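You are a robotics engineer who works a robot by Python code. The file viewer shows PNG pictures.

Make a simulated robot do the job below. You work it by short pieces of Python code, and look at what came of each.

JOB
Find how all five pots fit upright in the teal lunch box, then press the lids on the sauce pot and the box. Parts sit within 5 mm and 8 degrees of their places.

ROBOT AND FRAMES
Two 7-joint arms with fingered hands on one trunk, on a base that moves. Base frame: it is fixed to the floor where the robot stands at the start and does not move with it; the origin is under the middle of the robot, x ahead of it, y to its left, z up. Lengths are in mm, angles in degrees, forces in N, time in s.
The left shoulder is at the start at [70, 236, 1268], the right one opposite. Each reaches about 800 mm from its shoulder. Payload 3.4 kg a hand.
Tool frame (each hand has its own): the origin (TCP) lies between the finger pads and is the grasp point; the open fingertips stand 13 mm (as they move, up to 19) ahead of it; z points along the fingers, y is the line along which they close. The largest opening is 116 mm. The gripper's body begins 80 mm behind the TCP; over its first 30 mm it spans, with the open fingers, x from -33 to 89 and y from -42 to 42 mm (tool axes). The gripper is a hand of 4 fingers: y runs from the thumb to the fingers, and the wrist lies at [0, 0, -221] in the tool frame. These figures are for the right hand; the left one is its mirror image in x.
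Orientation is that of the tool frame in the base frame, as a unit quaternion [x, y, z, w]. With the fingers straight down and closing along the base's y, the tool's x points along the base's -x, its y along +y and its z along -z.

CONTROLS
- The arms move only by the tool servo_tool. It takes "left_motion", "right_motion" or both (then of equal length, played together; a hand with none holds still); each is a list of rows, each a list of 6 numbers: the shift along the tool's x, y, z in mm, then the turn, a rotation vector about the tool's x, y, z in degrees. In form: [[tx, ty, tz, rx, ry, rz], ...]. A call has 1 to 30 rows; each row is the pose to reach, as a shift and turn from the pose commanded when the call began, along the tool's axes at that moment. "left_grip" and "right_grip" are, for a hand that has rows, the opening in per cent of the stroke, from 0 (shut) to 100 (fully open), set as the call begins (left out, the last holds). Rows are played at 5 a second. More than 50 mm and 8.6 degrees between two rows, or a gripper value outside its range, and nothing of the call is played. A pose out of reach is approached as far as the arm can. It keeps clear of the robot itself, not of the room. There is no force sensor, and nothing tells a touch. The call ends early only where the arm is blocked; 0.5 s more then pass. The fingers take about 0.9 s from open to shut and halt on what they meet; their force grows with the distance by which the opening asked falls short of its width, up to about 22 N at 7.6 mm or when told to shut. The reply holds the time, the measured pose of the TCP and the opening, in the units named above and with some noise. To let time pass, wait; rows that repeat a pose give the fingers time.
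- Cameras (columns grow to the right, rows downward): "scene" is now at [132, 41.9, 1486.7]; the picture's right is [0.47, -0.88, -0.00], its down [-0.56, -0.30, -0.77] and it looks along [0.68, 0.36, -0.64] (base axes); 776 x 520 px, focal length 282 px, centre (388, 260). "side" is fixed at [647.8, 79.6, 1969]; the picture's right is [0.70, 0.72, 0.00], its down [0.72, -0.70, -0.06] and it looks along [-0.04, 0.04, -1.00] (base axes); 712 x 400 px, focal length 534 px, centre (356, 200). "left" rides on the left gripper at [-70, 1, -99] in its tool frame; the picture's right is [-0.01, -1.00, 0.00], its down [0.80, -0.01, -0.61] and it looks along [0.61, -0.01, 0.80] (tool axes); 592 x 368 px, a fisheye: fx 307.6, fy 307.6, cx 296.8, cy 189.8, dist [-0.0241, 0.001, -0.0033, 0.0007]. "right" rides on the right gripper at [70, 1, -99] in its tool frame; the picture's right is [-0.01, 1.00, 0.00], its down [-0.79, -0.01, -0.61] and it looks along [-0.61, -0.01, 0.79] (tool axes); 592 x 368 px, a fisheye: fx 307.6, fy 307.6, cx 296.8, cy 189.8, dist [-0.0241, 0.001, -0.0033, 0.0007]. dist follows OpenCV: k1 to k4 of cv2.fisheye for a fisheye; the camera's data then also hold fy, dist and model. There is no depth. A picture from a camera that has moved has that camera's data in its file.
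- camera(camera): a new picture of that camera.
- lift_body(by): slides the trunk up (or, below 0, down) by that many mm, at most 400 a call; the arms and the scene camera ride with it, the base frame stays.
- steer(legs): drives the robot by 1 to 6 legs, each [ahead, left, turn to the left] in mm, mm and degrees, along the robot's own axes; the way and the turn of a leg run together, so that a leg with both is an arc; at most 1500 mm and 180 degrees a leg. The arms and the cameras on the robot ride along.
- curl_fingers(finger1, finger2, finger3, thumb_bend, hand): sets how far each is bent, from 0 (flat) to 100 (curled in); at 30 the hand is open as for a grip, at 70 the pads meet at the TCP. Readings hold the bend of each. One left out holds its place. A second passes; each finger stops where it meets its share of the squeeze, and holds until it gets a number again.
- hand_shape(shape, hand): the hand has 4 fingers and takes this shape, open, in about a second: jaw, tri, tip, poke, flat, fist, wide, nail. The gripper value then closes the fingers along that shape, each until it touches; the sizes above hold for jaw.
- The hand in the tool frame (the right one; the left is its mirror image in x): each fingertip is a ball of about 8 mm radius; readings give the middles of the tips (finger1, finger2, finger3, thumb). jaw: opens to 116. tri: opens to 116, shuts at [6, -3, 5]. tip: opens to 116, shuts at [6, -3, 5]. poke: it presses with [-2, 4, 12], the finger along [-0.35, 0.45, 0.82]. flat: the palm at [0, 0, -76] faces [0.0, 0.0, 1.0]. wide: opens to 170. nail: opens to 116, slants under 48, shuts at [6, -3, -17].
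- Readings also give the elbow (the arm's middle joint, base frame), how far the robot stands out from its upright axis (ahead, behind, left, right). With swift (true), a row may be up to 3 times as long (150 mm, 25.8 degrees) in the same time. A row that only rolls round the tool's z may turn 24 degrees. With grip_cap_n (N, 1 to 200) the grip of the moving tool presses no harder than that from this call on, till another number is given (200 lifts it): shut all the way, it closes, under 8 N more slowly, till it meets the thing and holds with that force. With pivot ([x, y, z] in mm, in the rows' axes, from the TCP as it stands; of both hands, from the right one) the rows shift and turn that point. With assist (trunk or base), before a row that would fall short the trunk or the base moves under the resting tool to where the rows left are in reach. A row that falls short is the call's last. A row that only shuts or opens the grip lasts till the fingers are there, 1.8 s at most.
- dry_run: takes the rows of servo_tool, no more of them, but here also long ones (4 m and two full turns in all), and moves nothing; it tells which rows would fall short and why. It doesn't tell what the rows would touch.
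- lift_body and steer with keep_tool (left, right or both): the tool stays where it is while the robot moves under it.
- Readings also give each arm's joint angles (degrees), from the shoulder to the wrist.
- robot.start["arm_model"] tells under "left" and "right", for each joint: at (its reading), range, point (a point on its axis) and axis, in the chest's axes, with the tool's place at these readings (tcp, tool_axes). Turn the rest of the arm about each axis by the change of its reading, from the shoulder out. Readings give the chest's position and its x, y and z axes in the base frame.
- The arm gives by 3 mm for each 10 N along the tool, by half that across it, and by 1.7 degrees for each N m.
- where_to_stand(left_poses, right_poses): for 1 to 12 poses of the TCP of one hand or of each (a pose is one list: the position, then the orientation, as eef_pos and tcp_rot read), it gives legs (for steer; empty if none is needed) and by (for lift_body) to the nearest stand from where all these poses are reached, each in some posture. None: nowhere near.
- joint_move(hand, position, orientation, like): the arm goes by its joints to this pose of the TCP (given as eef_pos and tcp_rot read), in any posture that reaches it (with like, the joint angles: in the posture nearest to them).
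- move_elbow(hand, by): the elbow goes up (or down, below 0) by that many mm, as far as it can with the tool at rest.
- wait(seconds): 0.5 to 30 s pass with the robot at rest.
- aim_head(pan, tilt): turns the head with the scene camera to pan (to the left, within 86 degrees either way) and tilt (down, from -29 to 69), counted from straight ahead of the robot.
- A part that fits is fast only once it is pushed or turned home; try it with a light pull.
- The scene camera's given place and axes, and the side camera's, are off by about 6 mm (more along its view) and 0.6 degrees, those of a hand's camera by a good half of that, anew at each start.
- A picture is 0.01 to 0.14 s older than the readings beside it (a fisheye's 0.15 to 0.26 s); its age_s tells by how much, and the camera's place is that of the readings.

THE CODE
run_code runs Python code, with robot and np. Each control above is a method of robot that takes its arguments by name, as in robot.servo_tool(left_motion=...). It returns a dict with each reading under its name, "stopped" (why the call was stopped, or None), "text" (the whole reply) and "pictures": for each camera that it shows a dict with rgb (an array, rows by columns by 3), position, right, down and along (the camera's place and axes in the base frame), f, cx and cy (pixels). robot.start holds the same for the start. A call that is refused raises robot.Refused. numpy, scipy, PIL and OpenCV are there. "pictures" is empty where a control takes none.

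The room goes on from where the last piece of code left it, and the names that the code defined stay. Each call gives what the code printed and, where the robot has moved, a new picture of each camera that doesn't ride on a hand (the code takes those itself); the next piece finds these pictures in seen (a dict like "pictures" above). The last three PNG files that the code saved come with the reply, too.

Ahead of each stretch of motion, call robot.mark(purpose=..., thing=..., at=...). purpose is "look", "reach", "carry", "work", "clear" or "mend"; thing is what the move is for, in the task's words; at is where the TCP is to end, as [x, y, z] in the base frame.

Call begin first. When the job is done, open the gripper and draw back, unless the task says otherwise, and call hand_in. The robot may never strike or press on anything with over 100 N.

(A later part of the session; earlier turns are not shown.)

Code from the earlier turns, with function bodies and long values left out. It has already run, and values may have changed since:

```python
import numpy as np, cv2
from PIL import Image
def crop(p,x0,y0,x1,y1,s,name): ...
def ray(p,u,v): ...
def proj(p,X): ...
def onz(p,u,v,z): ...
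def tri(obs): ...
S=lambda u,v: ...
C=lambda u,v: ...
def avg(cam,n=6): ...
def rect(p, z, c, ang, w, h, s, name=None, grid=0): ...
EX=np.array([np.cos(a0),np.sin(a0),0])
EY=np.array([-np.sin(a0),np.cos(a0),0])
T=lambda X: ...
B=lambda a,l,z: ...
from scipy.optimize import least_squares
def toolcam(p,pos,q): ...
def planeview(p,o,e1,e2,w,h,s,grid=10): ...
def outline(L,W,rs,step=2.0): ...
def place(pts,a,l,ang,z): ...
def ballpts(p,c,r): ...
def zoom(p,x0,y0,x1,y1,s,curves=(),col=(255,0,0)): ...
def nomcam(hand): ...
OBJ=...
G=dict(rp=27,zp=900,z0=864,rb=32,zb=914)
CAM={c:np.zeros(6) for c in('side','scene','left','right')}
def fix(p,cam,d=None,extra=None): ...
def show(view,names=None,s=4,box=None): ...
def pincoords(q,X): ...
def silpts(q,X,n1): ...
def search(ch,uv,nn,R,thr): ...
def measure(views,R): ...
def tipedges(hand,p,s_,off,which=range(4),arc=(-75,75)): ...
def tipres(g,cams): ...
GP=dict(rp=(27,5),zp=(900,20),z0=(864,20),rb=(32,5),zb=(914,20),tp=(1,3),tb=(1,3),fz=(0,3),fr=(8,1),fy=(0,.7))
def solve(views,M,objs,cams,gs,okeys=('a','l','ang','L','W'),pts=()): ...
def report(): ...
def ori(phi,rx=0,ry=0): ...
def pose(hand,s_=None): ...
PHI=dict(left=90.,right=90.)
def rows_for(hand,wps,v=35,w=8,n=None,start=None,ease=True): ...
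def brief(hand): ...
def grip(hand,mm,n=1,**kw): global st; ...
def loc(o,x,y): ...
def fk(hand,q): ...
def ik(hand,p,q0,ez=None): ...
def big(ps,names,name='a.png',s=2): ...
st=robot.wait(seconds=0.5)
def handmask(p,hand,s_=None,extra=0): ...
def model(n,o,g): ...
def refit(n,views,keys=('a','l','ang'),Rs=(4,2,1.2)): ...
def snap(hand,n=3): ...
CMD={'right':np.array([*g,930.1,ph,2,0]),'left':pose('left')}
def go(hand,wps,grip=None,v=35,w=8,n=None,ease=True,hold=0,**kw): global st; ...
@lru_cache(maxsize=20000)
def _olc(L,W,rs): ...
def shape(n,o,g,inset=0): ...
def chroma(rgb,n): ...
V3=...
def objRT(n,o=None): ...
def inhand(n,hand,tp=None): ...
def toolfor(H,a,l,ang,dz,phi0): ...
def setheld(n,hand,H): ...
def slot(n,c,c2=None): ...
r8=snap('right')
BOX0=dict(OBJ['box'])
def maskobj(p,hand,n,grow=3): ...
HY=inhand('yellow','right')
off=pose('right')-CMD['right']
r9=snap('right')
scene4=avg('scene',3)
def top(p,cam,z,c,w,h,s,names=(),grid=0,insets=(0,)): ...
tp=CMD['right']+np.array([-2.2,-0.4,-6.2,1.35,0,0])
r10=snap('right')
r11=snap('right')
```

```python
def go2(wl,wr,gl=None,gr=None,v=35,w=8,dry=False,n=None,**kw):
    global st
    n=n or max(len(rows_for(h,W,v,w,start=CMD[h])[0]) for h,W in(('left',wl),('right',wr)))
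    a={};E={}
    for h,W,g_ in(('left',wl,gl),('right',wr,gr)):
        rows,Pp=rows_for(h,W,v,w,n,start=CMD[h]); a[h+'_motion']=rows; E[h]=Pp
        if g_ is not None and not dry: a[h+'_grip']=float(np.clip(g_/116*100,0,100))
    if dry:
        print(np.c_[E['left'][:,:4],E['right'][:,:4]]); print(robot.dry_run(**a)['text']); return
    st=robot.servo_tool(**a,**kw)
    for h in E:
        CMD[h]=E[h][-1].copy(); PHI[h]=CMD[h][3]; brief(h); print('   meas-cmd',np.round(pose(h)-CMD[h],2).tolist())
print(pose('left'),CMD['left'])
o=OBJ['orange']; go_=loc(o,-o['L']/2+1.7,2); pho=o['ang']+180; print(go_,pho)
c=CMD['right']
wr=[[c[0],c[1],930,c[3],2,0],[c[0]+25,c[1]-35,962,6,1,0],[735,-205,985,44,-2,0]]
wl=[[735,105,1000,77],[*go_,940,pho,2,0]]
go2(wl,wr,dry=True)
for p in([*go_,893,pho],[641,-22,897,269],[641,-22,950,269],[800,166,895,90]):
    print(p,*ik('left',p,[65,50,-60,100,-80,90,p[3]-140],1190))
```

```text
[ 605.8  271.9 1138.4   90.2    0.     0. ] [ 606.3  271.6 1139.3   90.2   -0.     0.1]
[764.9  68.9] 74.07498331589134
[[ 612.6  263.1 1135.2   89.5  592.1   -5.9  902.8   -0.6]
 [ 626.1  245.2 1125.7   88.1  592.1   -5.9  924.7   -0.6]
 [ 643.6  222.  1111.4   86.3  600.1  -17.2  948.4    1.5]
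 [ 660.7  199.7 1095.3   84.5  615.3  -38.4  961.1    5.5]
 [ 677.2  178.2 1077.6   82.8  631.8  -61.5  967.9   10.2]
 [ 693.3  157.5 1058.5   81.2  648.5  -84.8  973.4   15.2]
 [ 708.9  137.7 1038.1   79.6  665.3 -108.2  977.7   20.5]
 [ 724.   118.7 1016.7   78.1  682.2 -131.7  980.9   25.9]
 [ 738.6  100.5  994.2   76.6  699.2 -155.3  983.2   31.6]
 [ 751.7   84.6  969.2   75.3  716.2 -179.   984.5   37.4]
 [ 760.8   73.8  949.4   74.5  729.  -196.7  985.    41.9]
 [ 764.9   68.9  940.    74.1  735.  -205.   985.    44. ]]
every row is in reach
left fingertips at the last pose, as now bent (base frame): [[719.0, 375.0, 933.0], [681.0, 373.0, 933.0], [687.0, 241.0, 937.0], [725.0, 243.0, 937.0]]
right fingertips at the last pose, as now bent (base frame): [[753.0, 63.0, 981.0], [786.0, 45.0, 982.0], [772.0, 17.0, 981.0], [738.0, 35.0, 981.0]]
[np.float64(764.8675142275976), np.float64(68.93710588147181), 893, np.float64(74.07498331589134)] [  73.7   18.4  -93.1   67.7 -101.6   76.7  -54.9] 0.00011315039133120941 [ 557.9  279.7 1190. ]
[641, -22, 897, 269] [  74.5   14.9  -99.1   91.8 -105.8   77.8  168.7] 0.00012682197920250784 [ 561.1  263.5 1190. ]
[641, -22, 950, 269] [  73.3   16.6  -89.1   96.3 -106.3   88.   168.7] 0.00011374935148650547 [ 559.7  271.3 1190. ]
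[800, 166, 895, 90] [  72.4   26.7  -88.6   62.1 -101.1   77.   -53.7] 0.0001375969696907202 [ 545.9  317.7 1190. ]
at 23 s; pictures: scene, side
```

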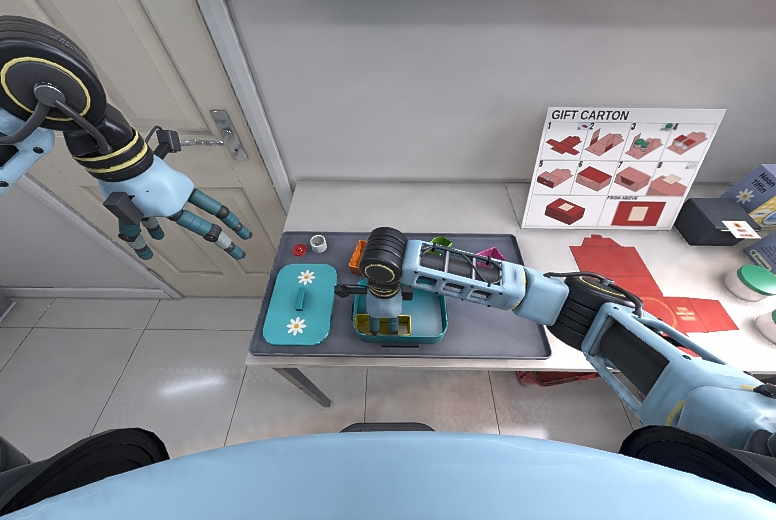

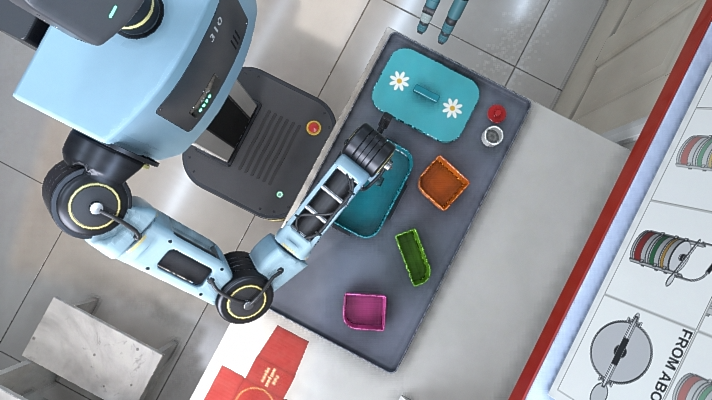

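```python
pho=o['ang']+360
wl=[[730,110,1005,222,-1.5,0],[*go_,940,pho,-2,0]]
go2(wl,wr,dry=True,w=14)
robot.mark(purpose='reach',thing='orange pot',at=B(*go_,894).tolist())
try: go2(wl,wr,gl=24,gr=22,w=14)
except robot.Refused as e:
    print('refused',e); go2(wl,wr,gl=24,gr=22,w=8)
l2=snap('left'); r12=snap('right'); scene5=avg('scene',3); side5=avg('side',3)
big([('left',l2),('right',r12)],['orange','green','pink','box'])
```

```text
[[ 610.3  265.9 1137.8   94.9  592.1   -5.9  901.1   -0.6]
 [ 618.9  253.8 1133.4  105.1  592.1   -5.9  919.4   -0.6]
 [ 630.8  237.4 1125.3  118.8  595.6  -10.9  942.     0.4]
 [ 643.   220.9 1114.9  132.4  607.3  -27.3  955.6    3.4]
 [ 655.5  204.3 1102.4  146.   620.7  -46.   963.5    7. ]
 [ 668.3  187.6 1088.   159.6  634.5  -65.3  968.9   11. ]
 [ 681.3  170.9 1071.9  173.2  648.5  -84.8  973.4   15.2]
 [ 694.7  154.  1054.4  186.9  662.6 -104.4  977.1   19.6]
 [ 708.2  137.  1035.9  200.5  676.7 -124.   980.    24.1]
 [ 721.9  119.9 1016.5  214.1  690.9 -143.7  982.2   28.8]
 [ 736.   102.8  995.8  227.7  705.1 -163.5  983.8   33.6]
 [ 750.    86.1  969.8  240.8  719.3 -183.2  984.7   38.5]
 [ 760.2   74.4  949.5  249.9  730.  -198.1  985.    42.2]
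 [ 764.9   68.9  940.   254.1  735.  -205.   985.    44. ]]
every row is in reach
left fingertips at the last pose, as now bent (base frame): [[687.0, 241.0, 937.0], [725.0, 243.0, 937.0], [719.0, 375.0, 933.0], [681.0, 373.0, 933.0]]
right fingertips at the last pose, as now bent (base frame): [[753.0, 63.0, 981.0], [786.0, 45.0, 982.0], [772.0, 17.0, 981.0], [738.0, 35.0, 981.0]]
refused row 2 steps farther than a row can; nothing moved
left pose [764.65, 67.75, 940.4, 254.15, -2.06, 0.07] gap 24.5 joints [67.5, 20.7, -75.4, 73.3, -110.4, 88.3, 123.9] stopped None t 28.8
   meas-cmd [-0.22, -1.19, 0.4, 0.07, -0.06, 0.07]
right pose [733.51, -204.12, 986.0, 43.61, -2.2, 0.19] gap 23.7 joints [64.3, 42.7, -67.4, 95.7, 71.7, -93.7, 4.8] stopped None t 28.8
   meas-cmd [-1.49, 0.88, 1.0, -0.39, -0.2, 0.19]
at 29 s; pictures: scene, side, a.png
```

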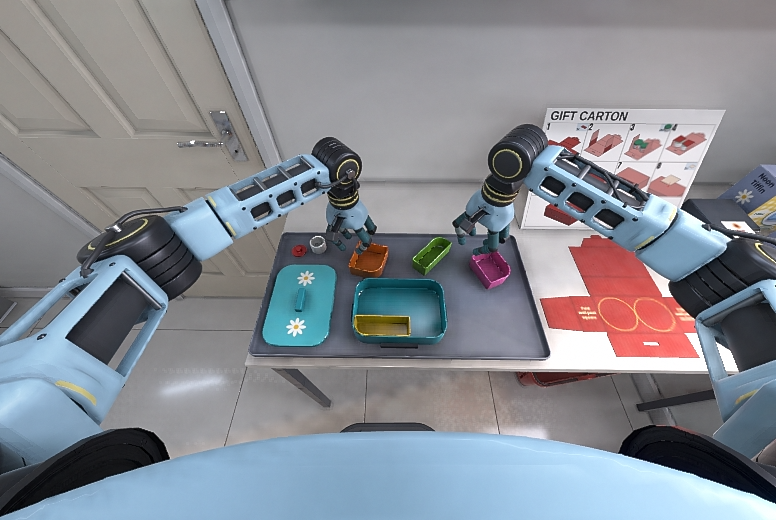

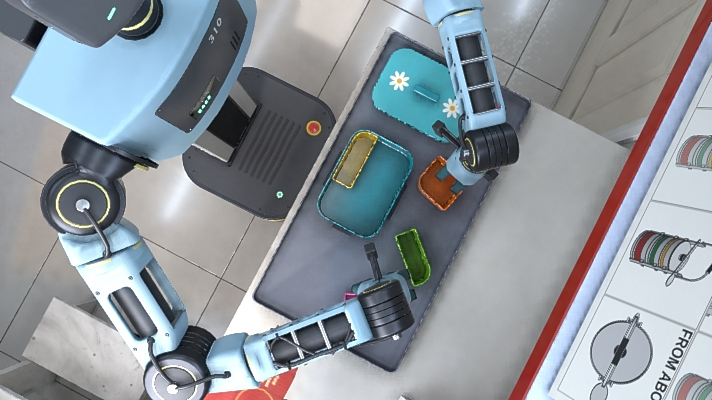

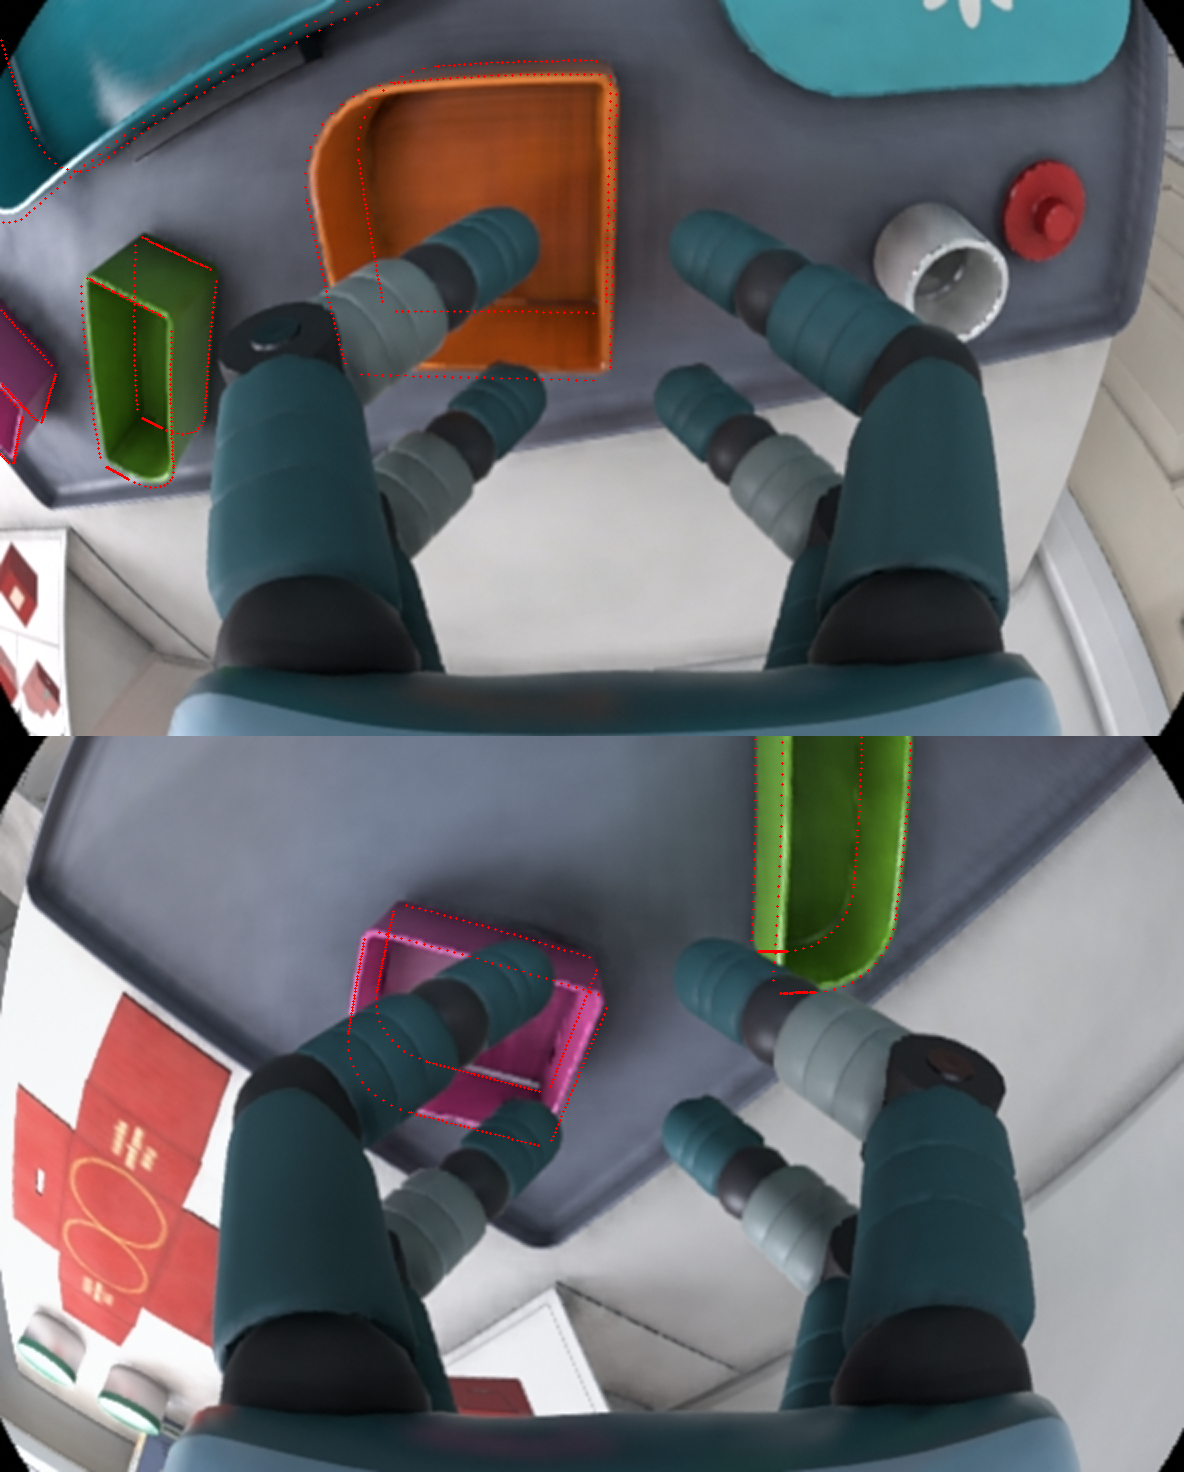

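```python
import inspect
EP=np.array([.9,.9,.9,.15,.15,.15])
def solve(views,M,objs,cams,gs,okeys=('a','l','ang','L','W'),free=True):
    hv=[i for i,v in enumerate(views) if v[0]!='side'] if (free and len(views)>1) else []
    x0=np.concatenate([[OBJ[n][k] for n in objs for k in okeys],[G[k] for k in gs]]+[CAM[c] for c in cams]+[np.zeros(6*len(hv))])
    def un(x):
        O={n:dict(OBJ[n]) for n in OBJ}; g=dict(G); C=dict(CAM); i=0
        for n in objs:
            for k in okeys: O[n][k]=x[i]; i+=1
        for k in gs: g[k]=x[i]; i+=1
        for c in cams: C[c]=x[i:i+6]; i+=6
        E={v:x[i+6*j:i+6*j+6] for j,v in enumerate(hv)}
        return O,g,C,E
    cache={}; tc={}
    def f(x):
        O,g,C,E=un(x); r=[]; Q={}
        for vi,n,I,U,N in M:
            if vi not in Q: Q[vi]=fix(views[vi][1],views[vi][0],C[views[vi][0]],E.get(vi))
            key=(n,tuple(O[n].values()),tuple(g.values()))
            if key not in cache: cache[key]=model(n,O[n],g)[0]
            e=((proj(Q[vi],cache[key][I])-U)*N).sum(1)
            r.append(np.sign(e)*np.sqrt(0.25*np.log1p(e*e/0.25))/1.0)
        if any(c in cams for c in('left','right')):
            key=(tuple(C['left']),tuple(C['right']),g['fy'],g['fz'],g['fr'])
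            if key not in tc: tc[key]=tipres(g,C)
            e=tc[key]; r.append(np.sign(e)*np.sqrt(np.log1p(e*e)))
        for c in cams:
            s=[4,4,6,.45,.45,.45] if c in('side','scene') else [2.3,2.3,3,.25,.25,.25]
            r.append(C[c]/s)
        for v in hv: r.append(E[v]/EP)
        r.append([(g[k]-GP[k][0])/GP[k][1] for k in gs])
        return np.concatenate(r)
    s=least_squares(f,x0,x_scale=1.0,max_nfev=14)
    O,g,C,E=un(s.x); OBJ.update(O); G.update(g); CAM.update(C); s.E=E
    return s
V4=V3+[('left',l2,['orange','green']),('right',r12,['green','pink']),('scene',scene5,['box','green'])]
for R in(2.5,1.2):
    M=measure(V4,R); s=solve(V4,M,['yellow0','yellow1','pink','green','orange','box'],list(CAM),list(GP)); print(len(s.fun),s.cost)
report(); print({(i,V4[i][0]):np.round(e,2).tolist() for i,e in s.E.items()})
OBJ['yellow'].update(a=573,l=-2.5,ang=89,dz=4,rx=0,ry=0)
refit('yellow',[('side',side5),('scene',scene5)],Rs=(2,1.2)); print(slot('yellow',0))
Image.fromarray(top(side5,'side',904,(616,-40),220,160,7,['box','yellow'])).save('a.png')
Image.fromarray(show(('left',l2,['orange']),s=6)).save('b.png')
Image.fromarray(zoom(l2,420,60,560,190,9)).save('c.png')
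```

```text
2957 122.77144189273129
2826 70.10257633594222
yellow {'a': 574.24, 'l': -0.47, 'ang': 87.66, 'L': 119.52, 'W': 44.31, 'k': 0.0, 'dz': 7.61, 'rx': -0.03, 'ry': -0.19}
green {'a': 769.67, 'l': -125.48, 'ang': -42.7, 'L': 108.79, 'W': 44.53, 'k': 0.0}
pink {'a': 728.41, 'l': -267.87, 'ang': -66.92, 'L': 69.42, 'W': 84.61, 'k': 3.0}
orange {'a': 752.11, 'l': 33.3, 'ang': -105.9, 'L': 79.24, 'W': 84.35, 'k': 3.0}
box {'a': 615.41, 'l': -39.91, 'ang': -90.95, 'L': 199.31, 'W': 139.44, 'k': -1.0}
yellow0 {'a': 593.72, 'l': -273.1, 'ang': -112.51, 'L': 119.44, 'W': 44.42, 'k': 0.0}
yellow1 {'a': 646.92, 'l': -217.35, 'ang': -116.06, 'L': 119.68, 'W': 44.28, 'k': 0.0}
{'rp': 28.29, 'zp': 899.44, 'z0': 864.76, 'rb': 33.53, 'zb': 907.39, 'tp': 1.49, 'tb': 1.29, 'fz': 1.51, 'fr': 7.39, 'fy': 0.32}
{'side': [-0.7, 1.87, 0.26, 0.06, 0.2, 0.33], 'scene': [-1.77, 5.69, -6.88, 0.48, 0.11, 0.1], 'left': [-1.14, 2.18, 0.29, -0.18, 0.03, 0.12], 'right': [-4.02, 1.95, 1.77, -0.31, -0.1, 0.02]}
{(1, 'scene'): [0.01, 0.21, 0.06, 0.01, 0.05, 0.06], (2, 'scene'): [-0.16, 0.08, -0.1, 0.03, -0.02, 0.0], (3, 'left'): [-0.24, 0.53, -0.22, -0.07, 0.05, 0.09], (4, 'right'): [0.45, 0.22, 0.79, -0.03, -0.06, 0.03], (5, 'right'): [0.32, 0.17, 0.33, -0.05, 0.07, 0.0], (6, 'right'): [0.13, -0.23, 0.06, 0.04, 0.06, 0.05], (7, 'right'): [0.84, 0.14, -1.67, 0.0, 0.01, 0.1], (8, 'right'): [-0.46, -0.2, 0.92, 0.02, 0.04, 0.02], (9, 'right'): [0.12, -0.06, 0.04, 0.01, 0.01, 0.01], (11, 'scene'): [-0.01, 0.08, 0.05, -0.02, -0.01, 0.01], (12, 'left'): [-0.21, 0.61, -0.76, -0.05, -0.0, -0.06], (13, 'right'): [0.26, 0.26, 1.48, -0.07, 0.02, -0.12], (14, 'scene'): [0.07, -0.08, -0.16, 0.03, -0.01, -0.07]}
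yellow {'a': 573.86, 'l': -1.8, 'ang': 88.51, 'L': 119.52, 'W': 44.31, 'k': 0.0, 'dz': 4.0, 'rx': 0.0, 'ry': 0.0} [69, 46] 2.9
(np.float64(571.3713117400458), np.float64(-2.182129739808099), np.float64(89.04558117868551))
at 29 s; pictures: a.png, b.png, c.png
```

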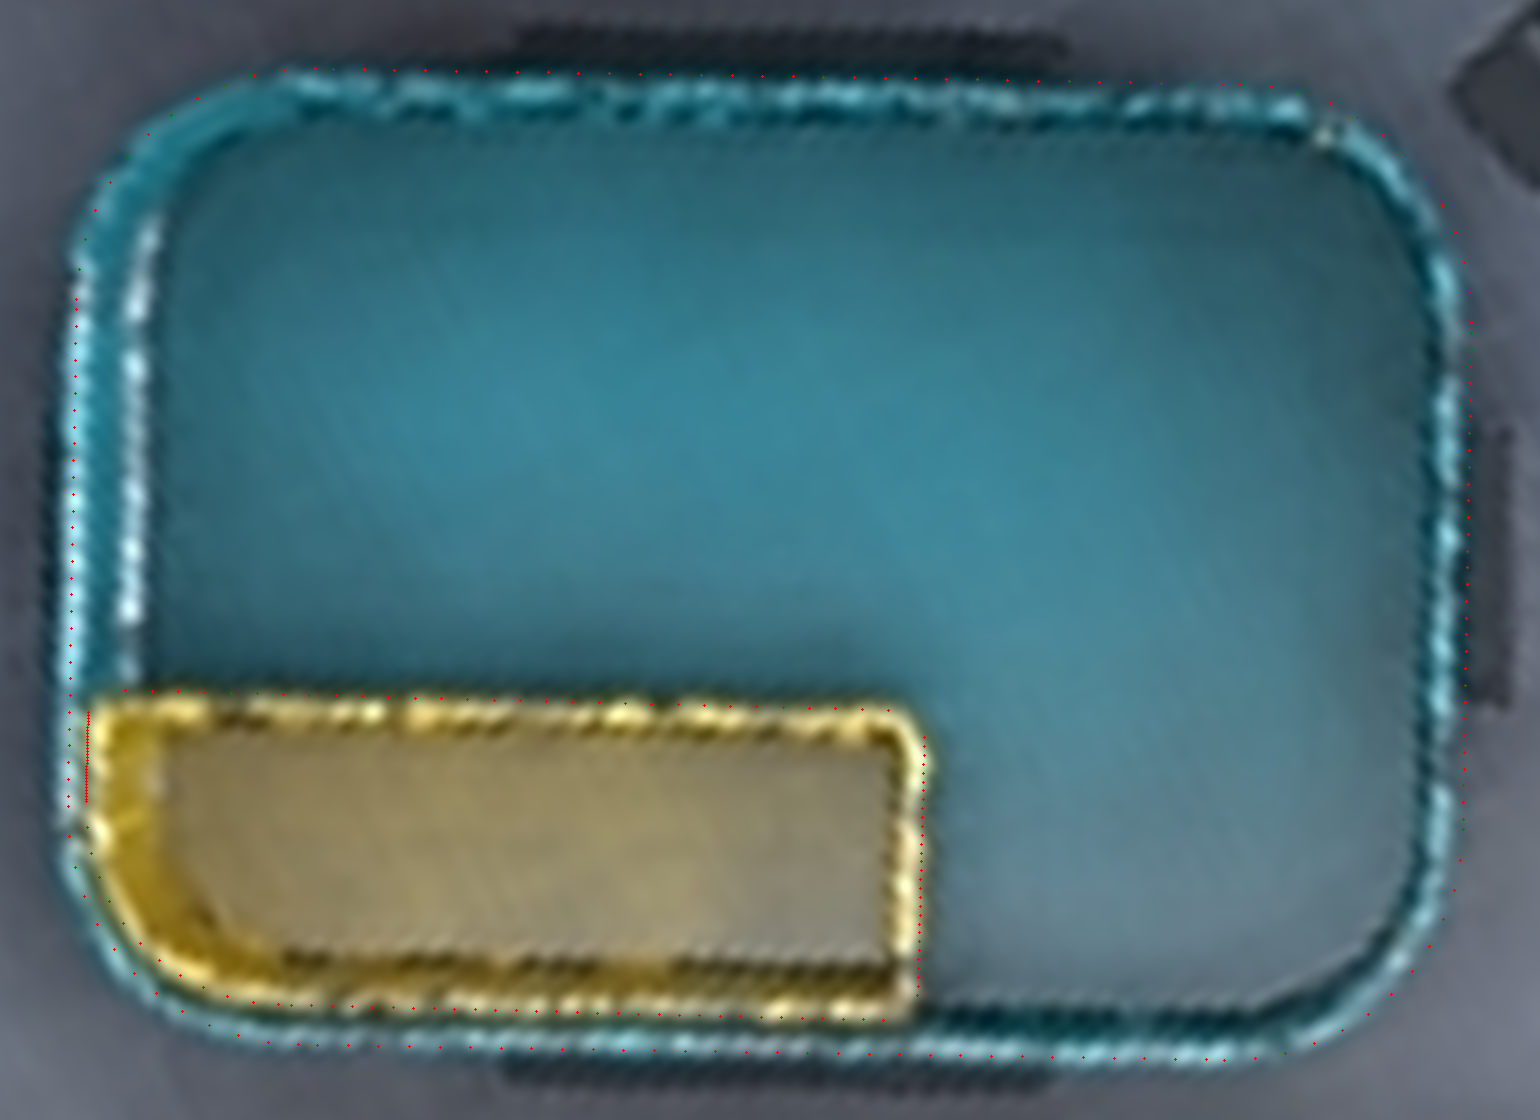

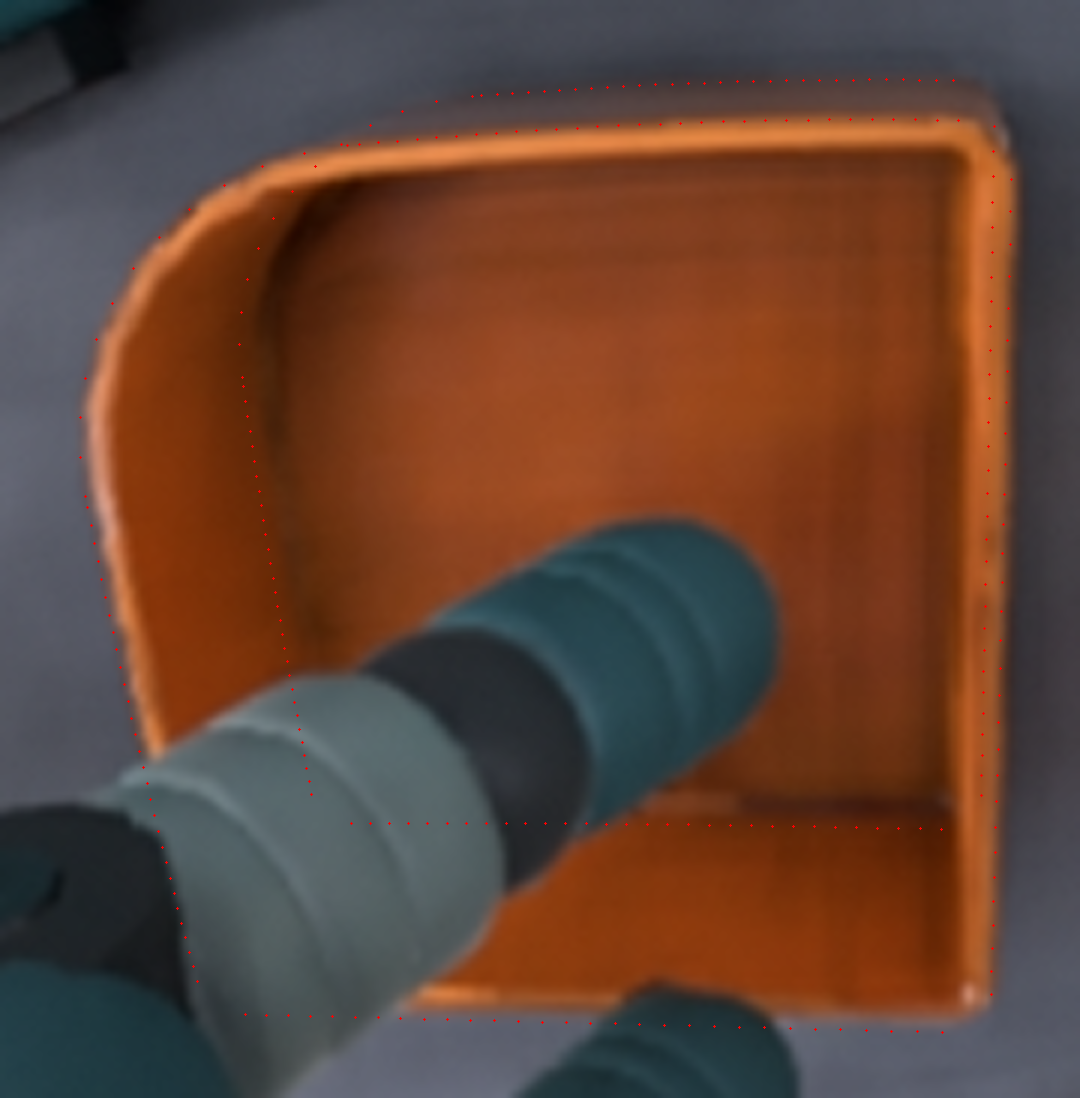

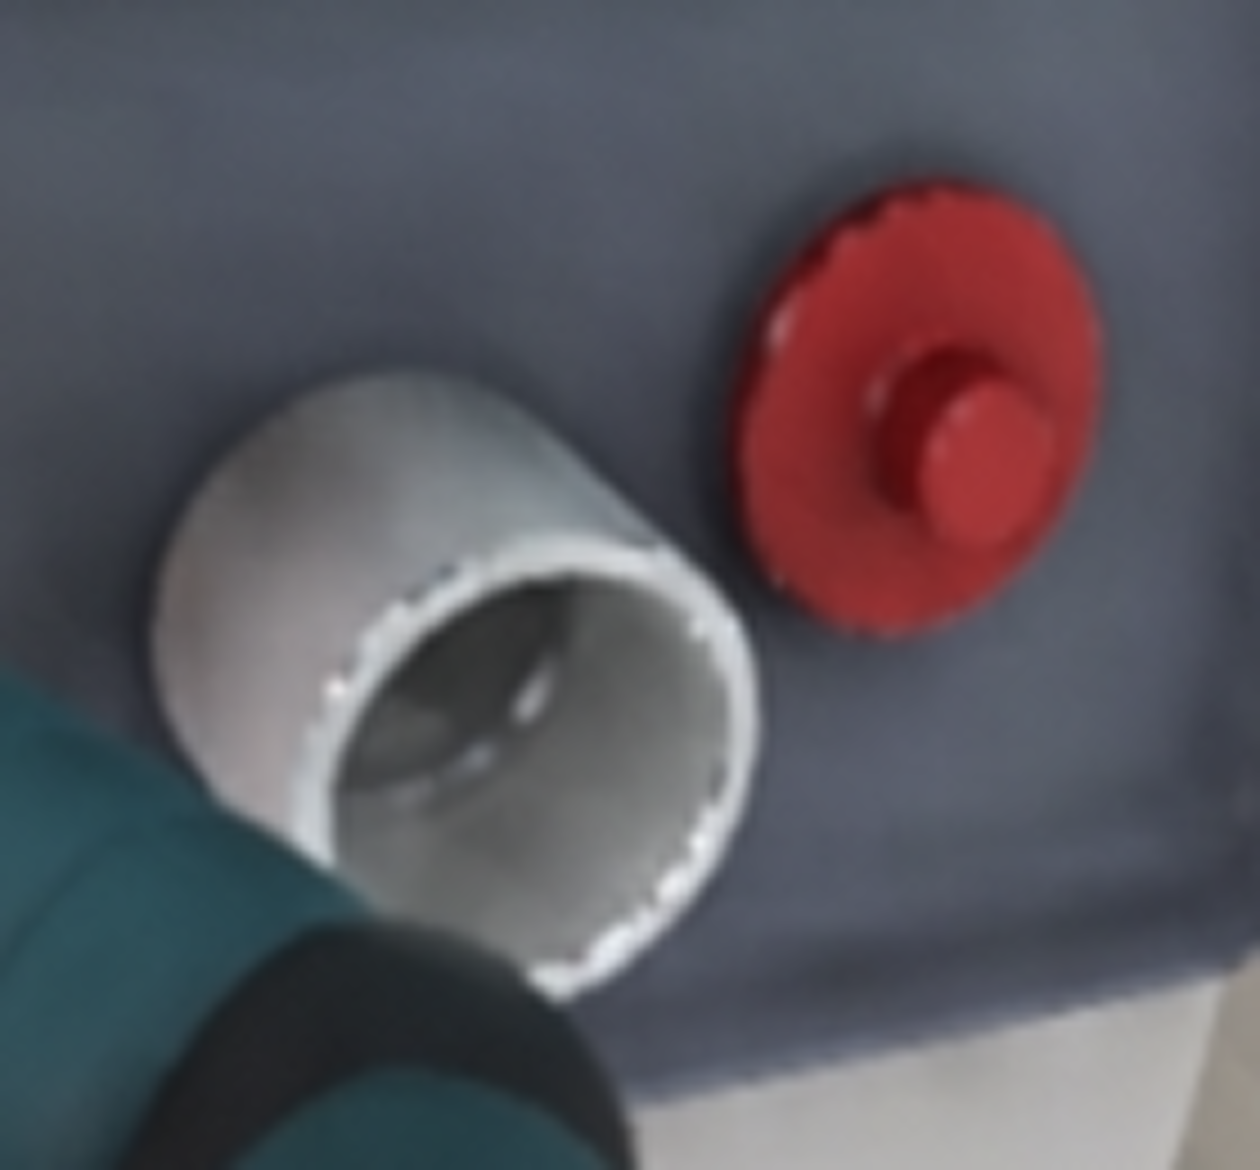

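```python
o=OBJ['orange']; go_=loc(o,-o['L']/2+1.7,2); pho=o['ang']+360
go('left',[[go_[0],go_[1]+0.5,894,pho,-2,0]],v=16)
grip('left',0,grip_cap_n=15)
l3=snap('left')
robot.mark(purpose='carry',thing='orange pot',at=B(641,-22,898).tolist())
c=CMD['left']
go('left',[[c[0],c[1],950,*c[3:]]],v=20)
l4=snap('left'); scene6=avg('scene',3)
OR0=dict(OBJ['orange']); OBJ['orange']['dz']=56.5
refit('orange',[('left',l4)],keys=('a','l','ang','dz'),Rs=(4,2,1.2))
refit('orange',[('left',l4),('scene',scene6)],keys=('a','l','ang','dz','rx','ry'),Rs=(2,1.2))
big([('left',l3),('left',l4)],['orange'])
Image.fromarray(show(('scene',scene6,['orange']),s=12)).save('b.png')
```

```text
left pose [765.06, 67.08, 892.7, 254.15, -2.06, 0.07] gap 24.5 joints [63.9, 18.8, -77.5, 68.3, -112.7, 82.9, 121.9] stopped None t 30.3
   meas-cmd [0.63, -2.64, -1.3, 0.05, -0.06, 0.07] chest [227.6, 59.3, 1270.1]
left pose [765.18, 67.14, 892.6, 254.15, -2.06, 0.07] gap 0.3 joints [63.9, 18.8, -77.5, 68.4, -112.7, 82.9, 121.9] stopped None t 31.9
[[-19.3, 6.3, 4.0], [18.8, 5.7, 4.4], [18.9, -6.3, 3.7], [-18.8, -6.9, 4.7]] [71.0, 71.0, 70.0, 72.0]
left pose [765.15, 68.31, 950.3, 254.15, -1.95, 0.18] gap 0.7 joints [68.2, 21.2, -75.0, 74.4, -110.0, 89.4, 124.5] stopped None t 33.4
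   meas-cmd [0.73, -1.4, 0.3, 0.05, 0.05, 0.18] chest [227.5, 59.4, 1270.1]
orange {'a': 751.72, 'l': 33.71, 'ang': -106.08, 'L': 79.24, 'W': 84.35, 'k': 3.0, 'dz': 55.34} [60] 0.7
orange {'a': 751.55, 'l': 33.78, 'ang': -105.98, 'L': 79.24, 'W': 84.35, 'k': 3.0, 'dz': 56.59, 'rx': -0.66, 'ry': 2.1} [64, 49] 1.3
at 33 s; pictures: scene, side, a.png, b.png
```

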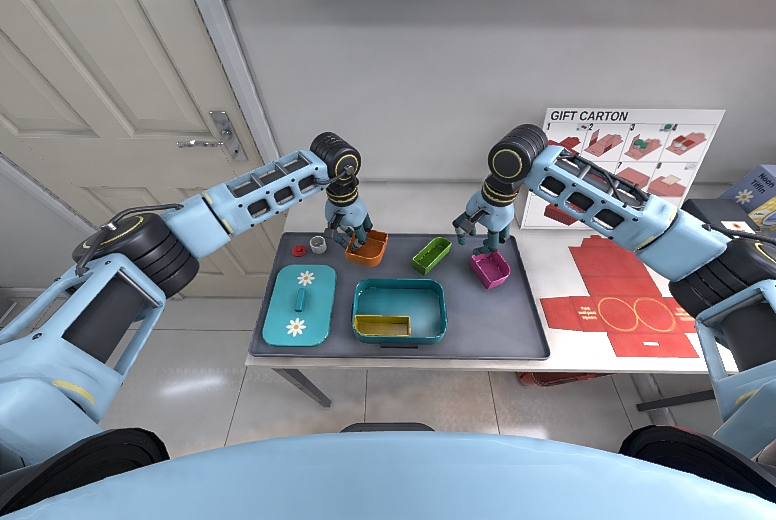

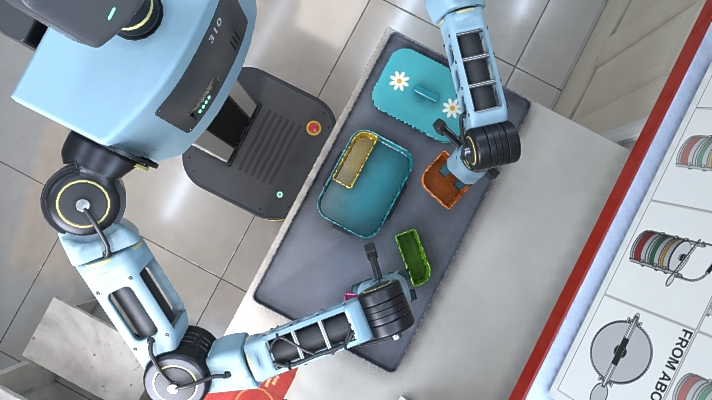

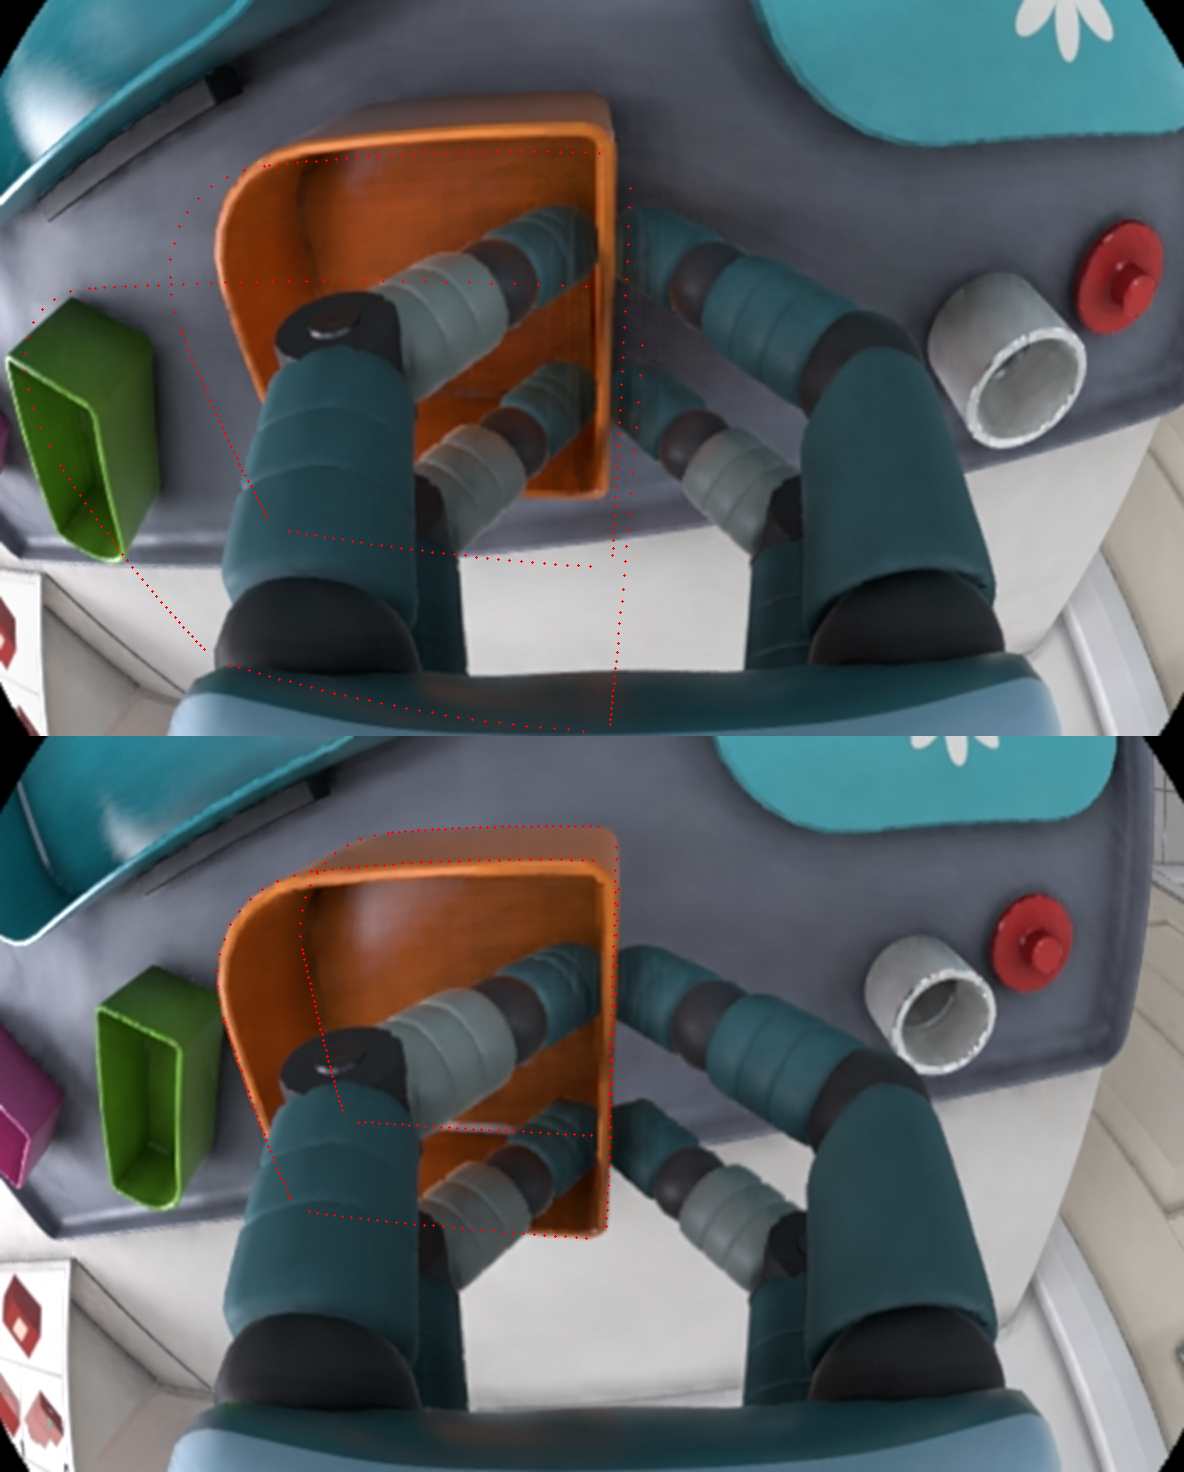

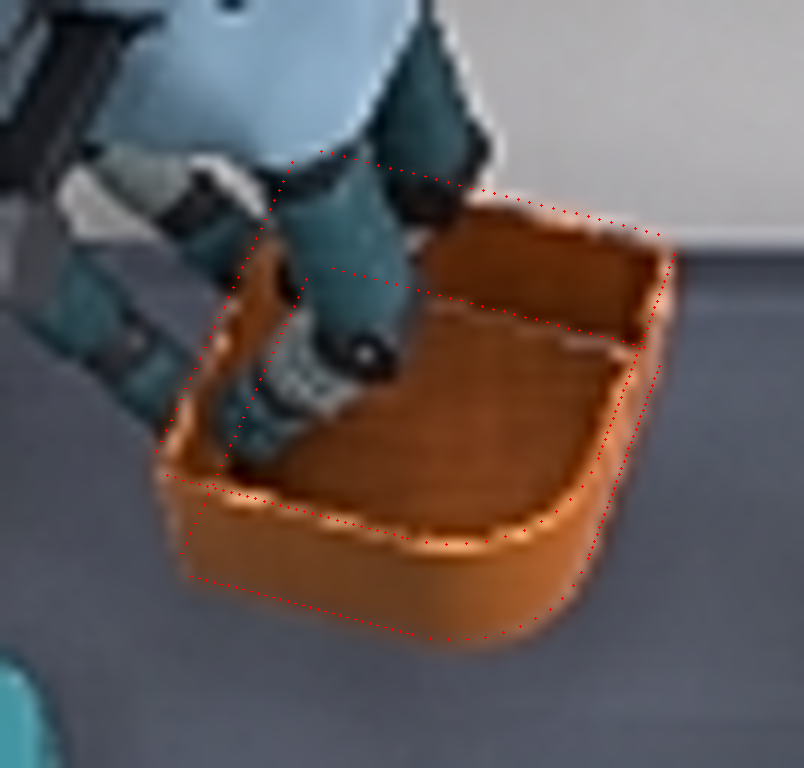

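```python
OBJ['orange'].update(rx=-0.3)
HO=inhand('orange','left'); print(HO[1])
tp=toolfor(HO,*slot('orange',4,1.0),49,89); print(tp)
mid=(CMD['left']+tp)/2; mid[2]=953
rows,_=rows_for('left',[mid,tp],v=30,w=8.2,start=CMD['left']); print(len(rows),robot.dry_run(left_motion=rows)['text'])
go('left',[mid,tp],v=30,w=8.2)
l5=snap('left'); scene7=avg('scene',3); setheld('orange','left',HO)
refit('orange',[('left',l5)],keys=('a','l','ang','dz','ry'),Rs=(2,1.2)); print(inhand('orange','left')[1],slot('orange',4,1))
big([('left',l5)],['orange','box','yellow'],s=3)
Image.fromarray(show(('scene',scene7,['orange','box']),s=12)).save('b.png')
```

```text
[-3.6 37.1 -4.5]
[635.7 -23.8 941.4  89.2  -4.    0.5]
23 every row is in reach
left fingertips at the last pose, as now bent (base frame): [[627.0, 190.0, 938.0], [591.0, 179.0, 938.0], [595.0, 166.0, 937.0], [631.0, 178.0, 937.0]]
left pose [635.52, -24.69, 940.9, 89.25, -3.99, 0.3] gap 1.4 joints [74.5, 13.3, -92.5, 94.1, -106.0, 89.0, -9.2] stopped None t 38.5
   meas-cmd [-0.2, -0.87, -0.48, 0.08, 0.06, -0.18] chest [227.4, 58.9, 1270.1]
orange {'a': 641.29, 'l': 10.65, 'ang': 89.02, 'L': 79.24, 'W': 84.35, 'k': 3.0, 'dz': 49.27, 'rx': -0.18, 'ry': 1.81} [67] 0.8
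[-5.3 35.9 -5.4] (np.float64(639.9346015759713), np.float64(12.819675379520621), np.float64(89.04558117868551))
at 38 s; pictures: scene, side, a.png, b.png
```

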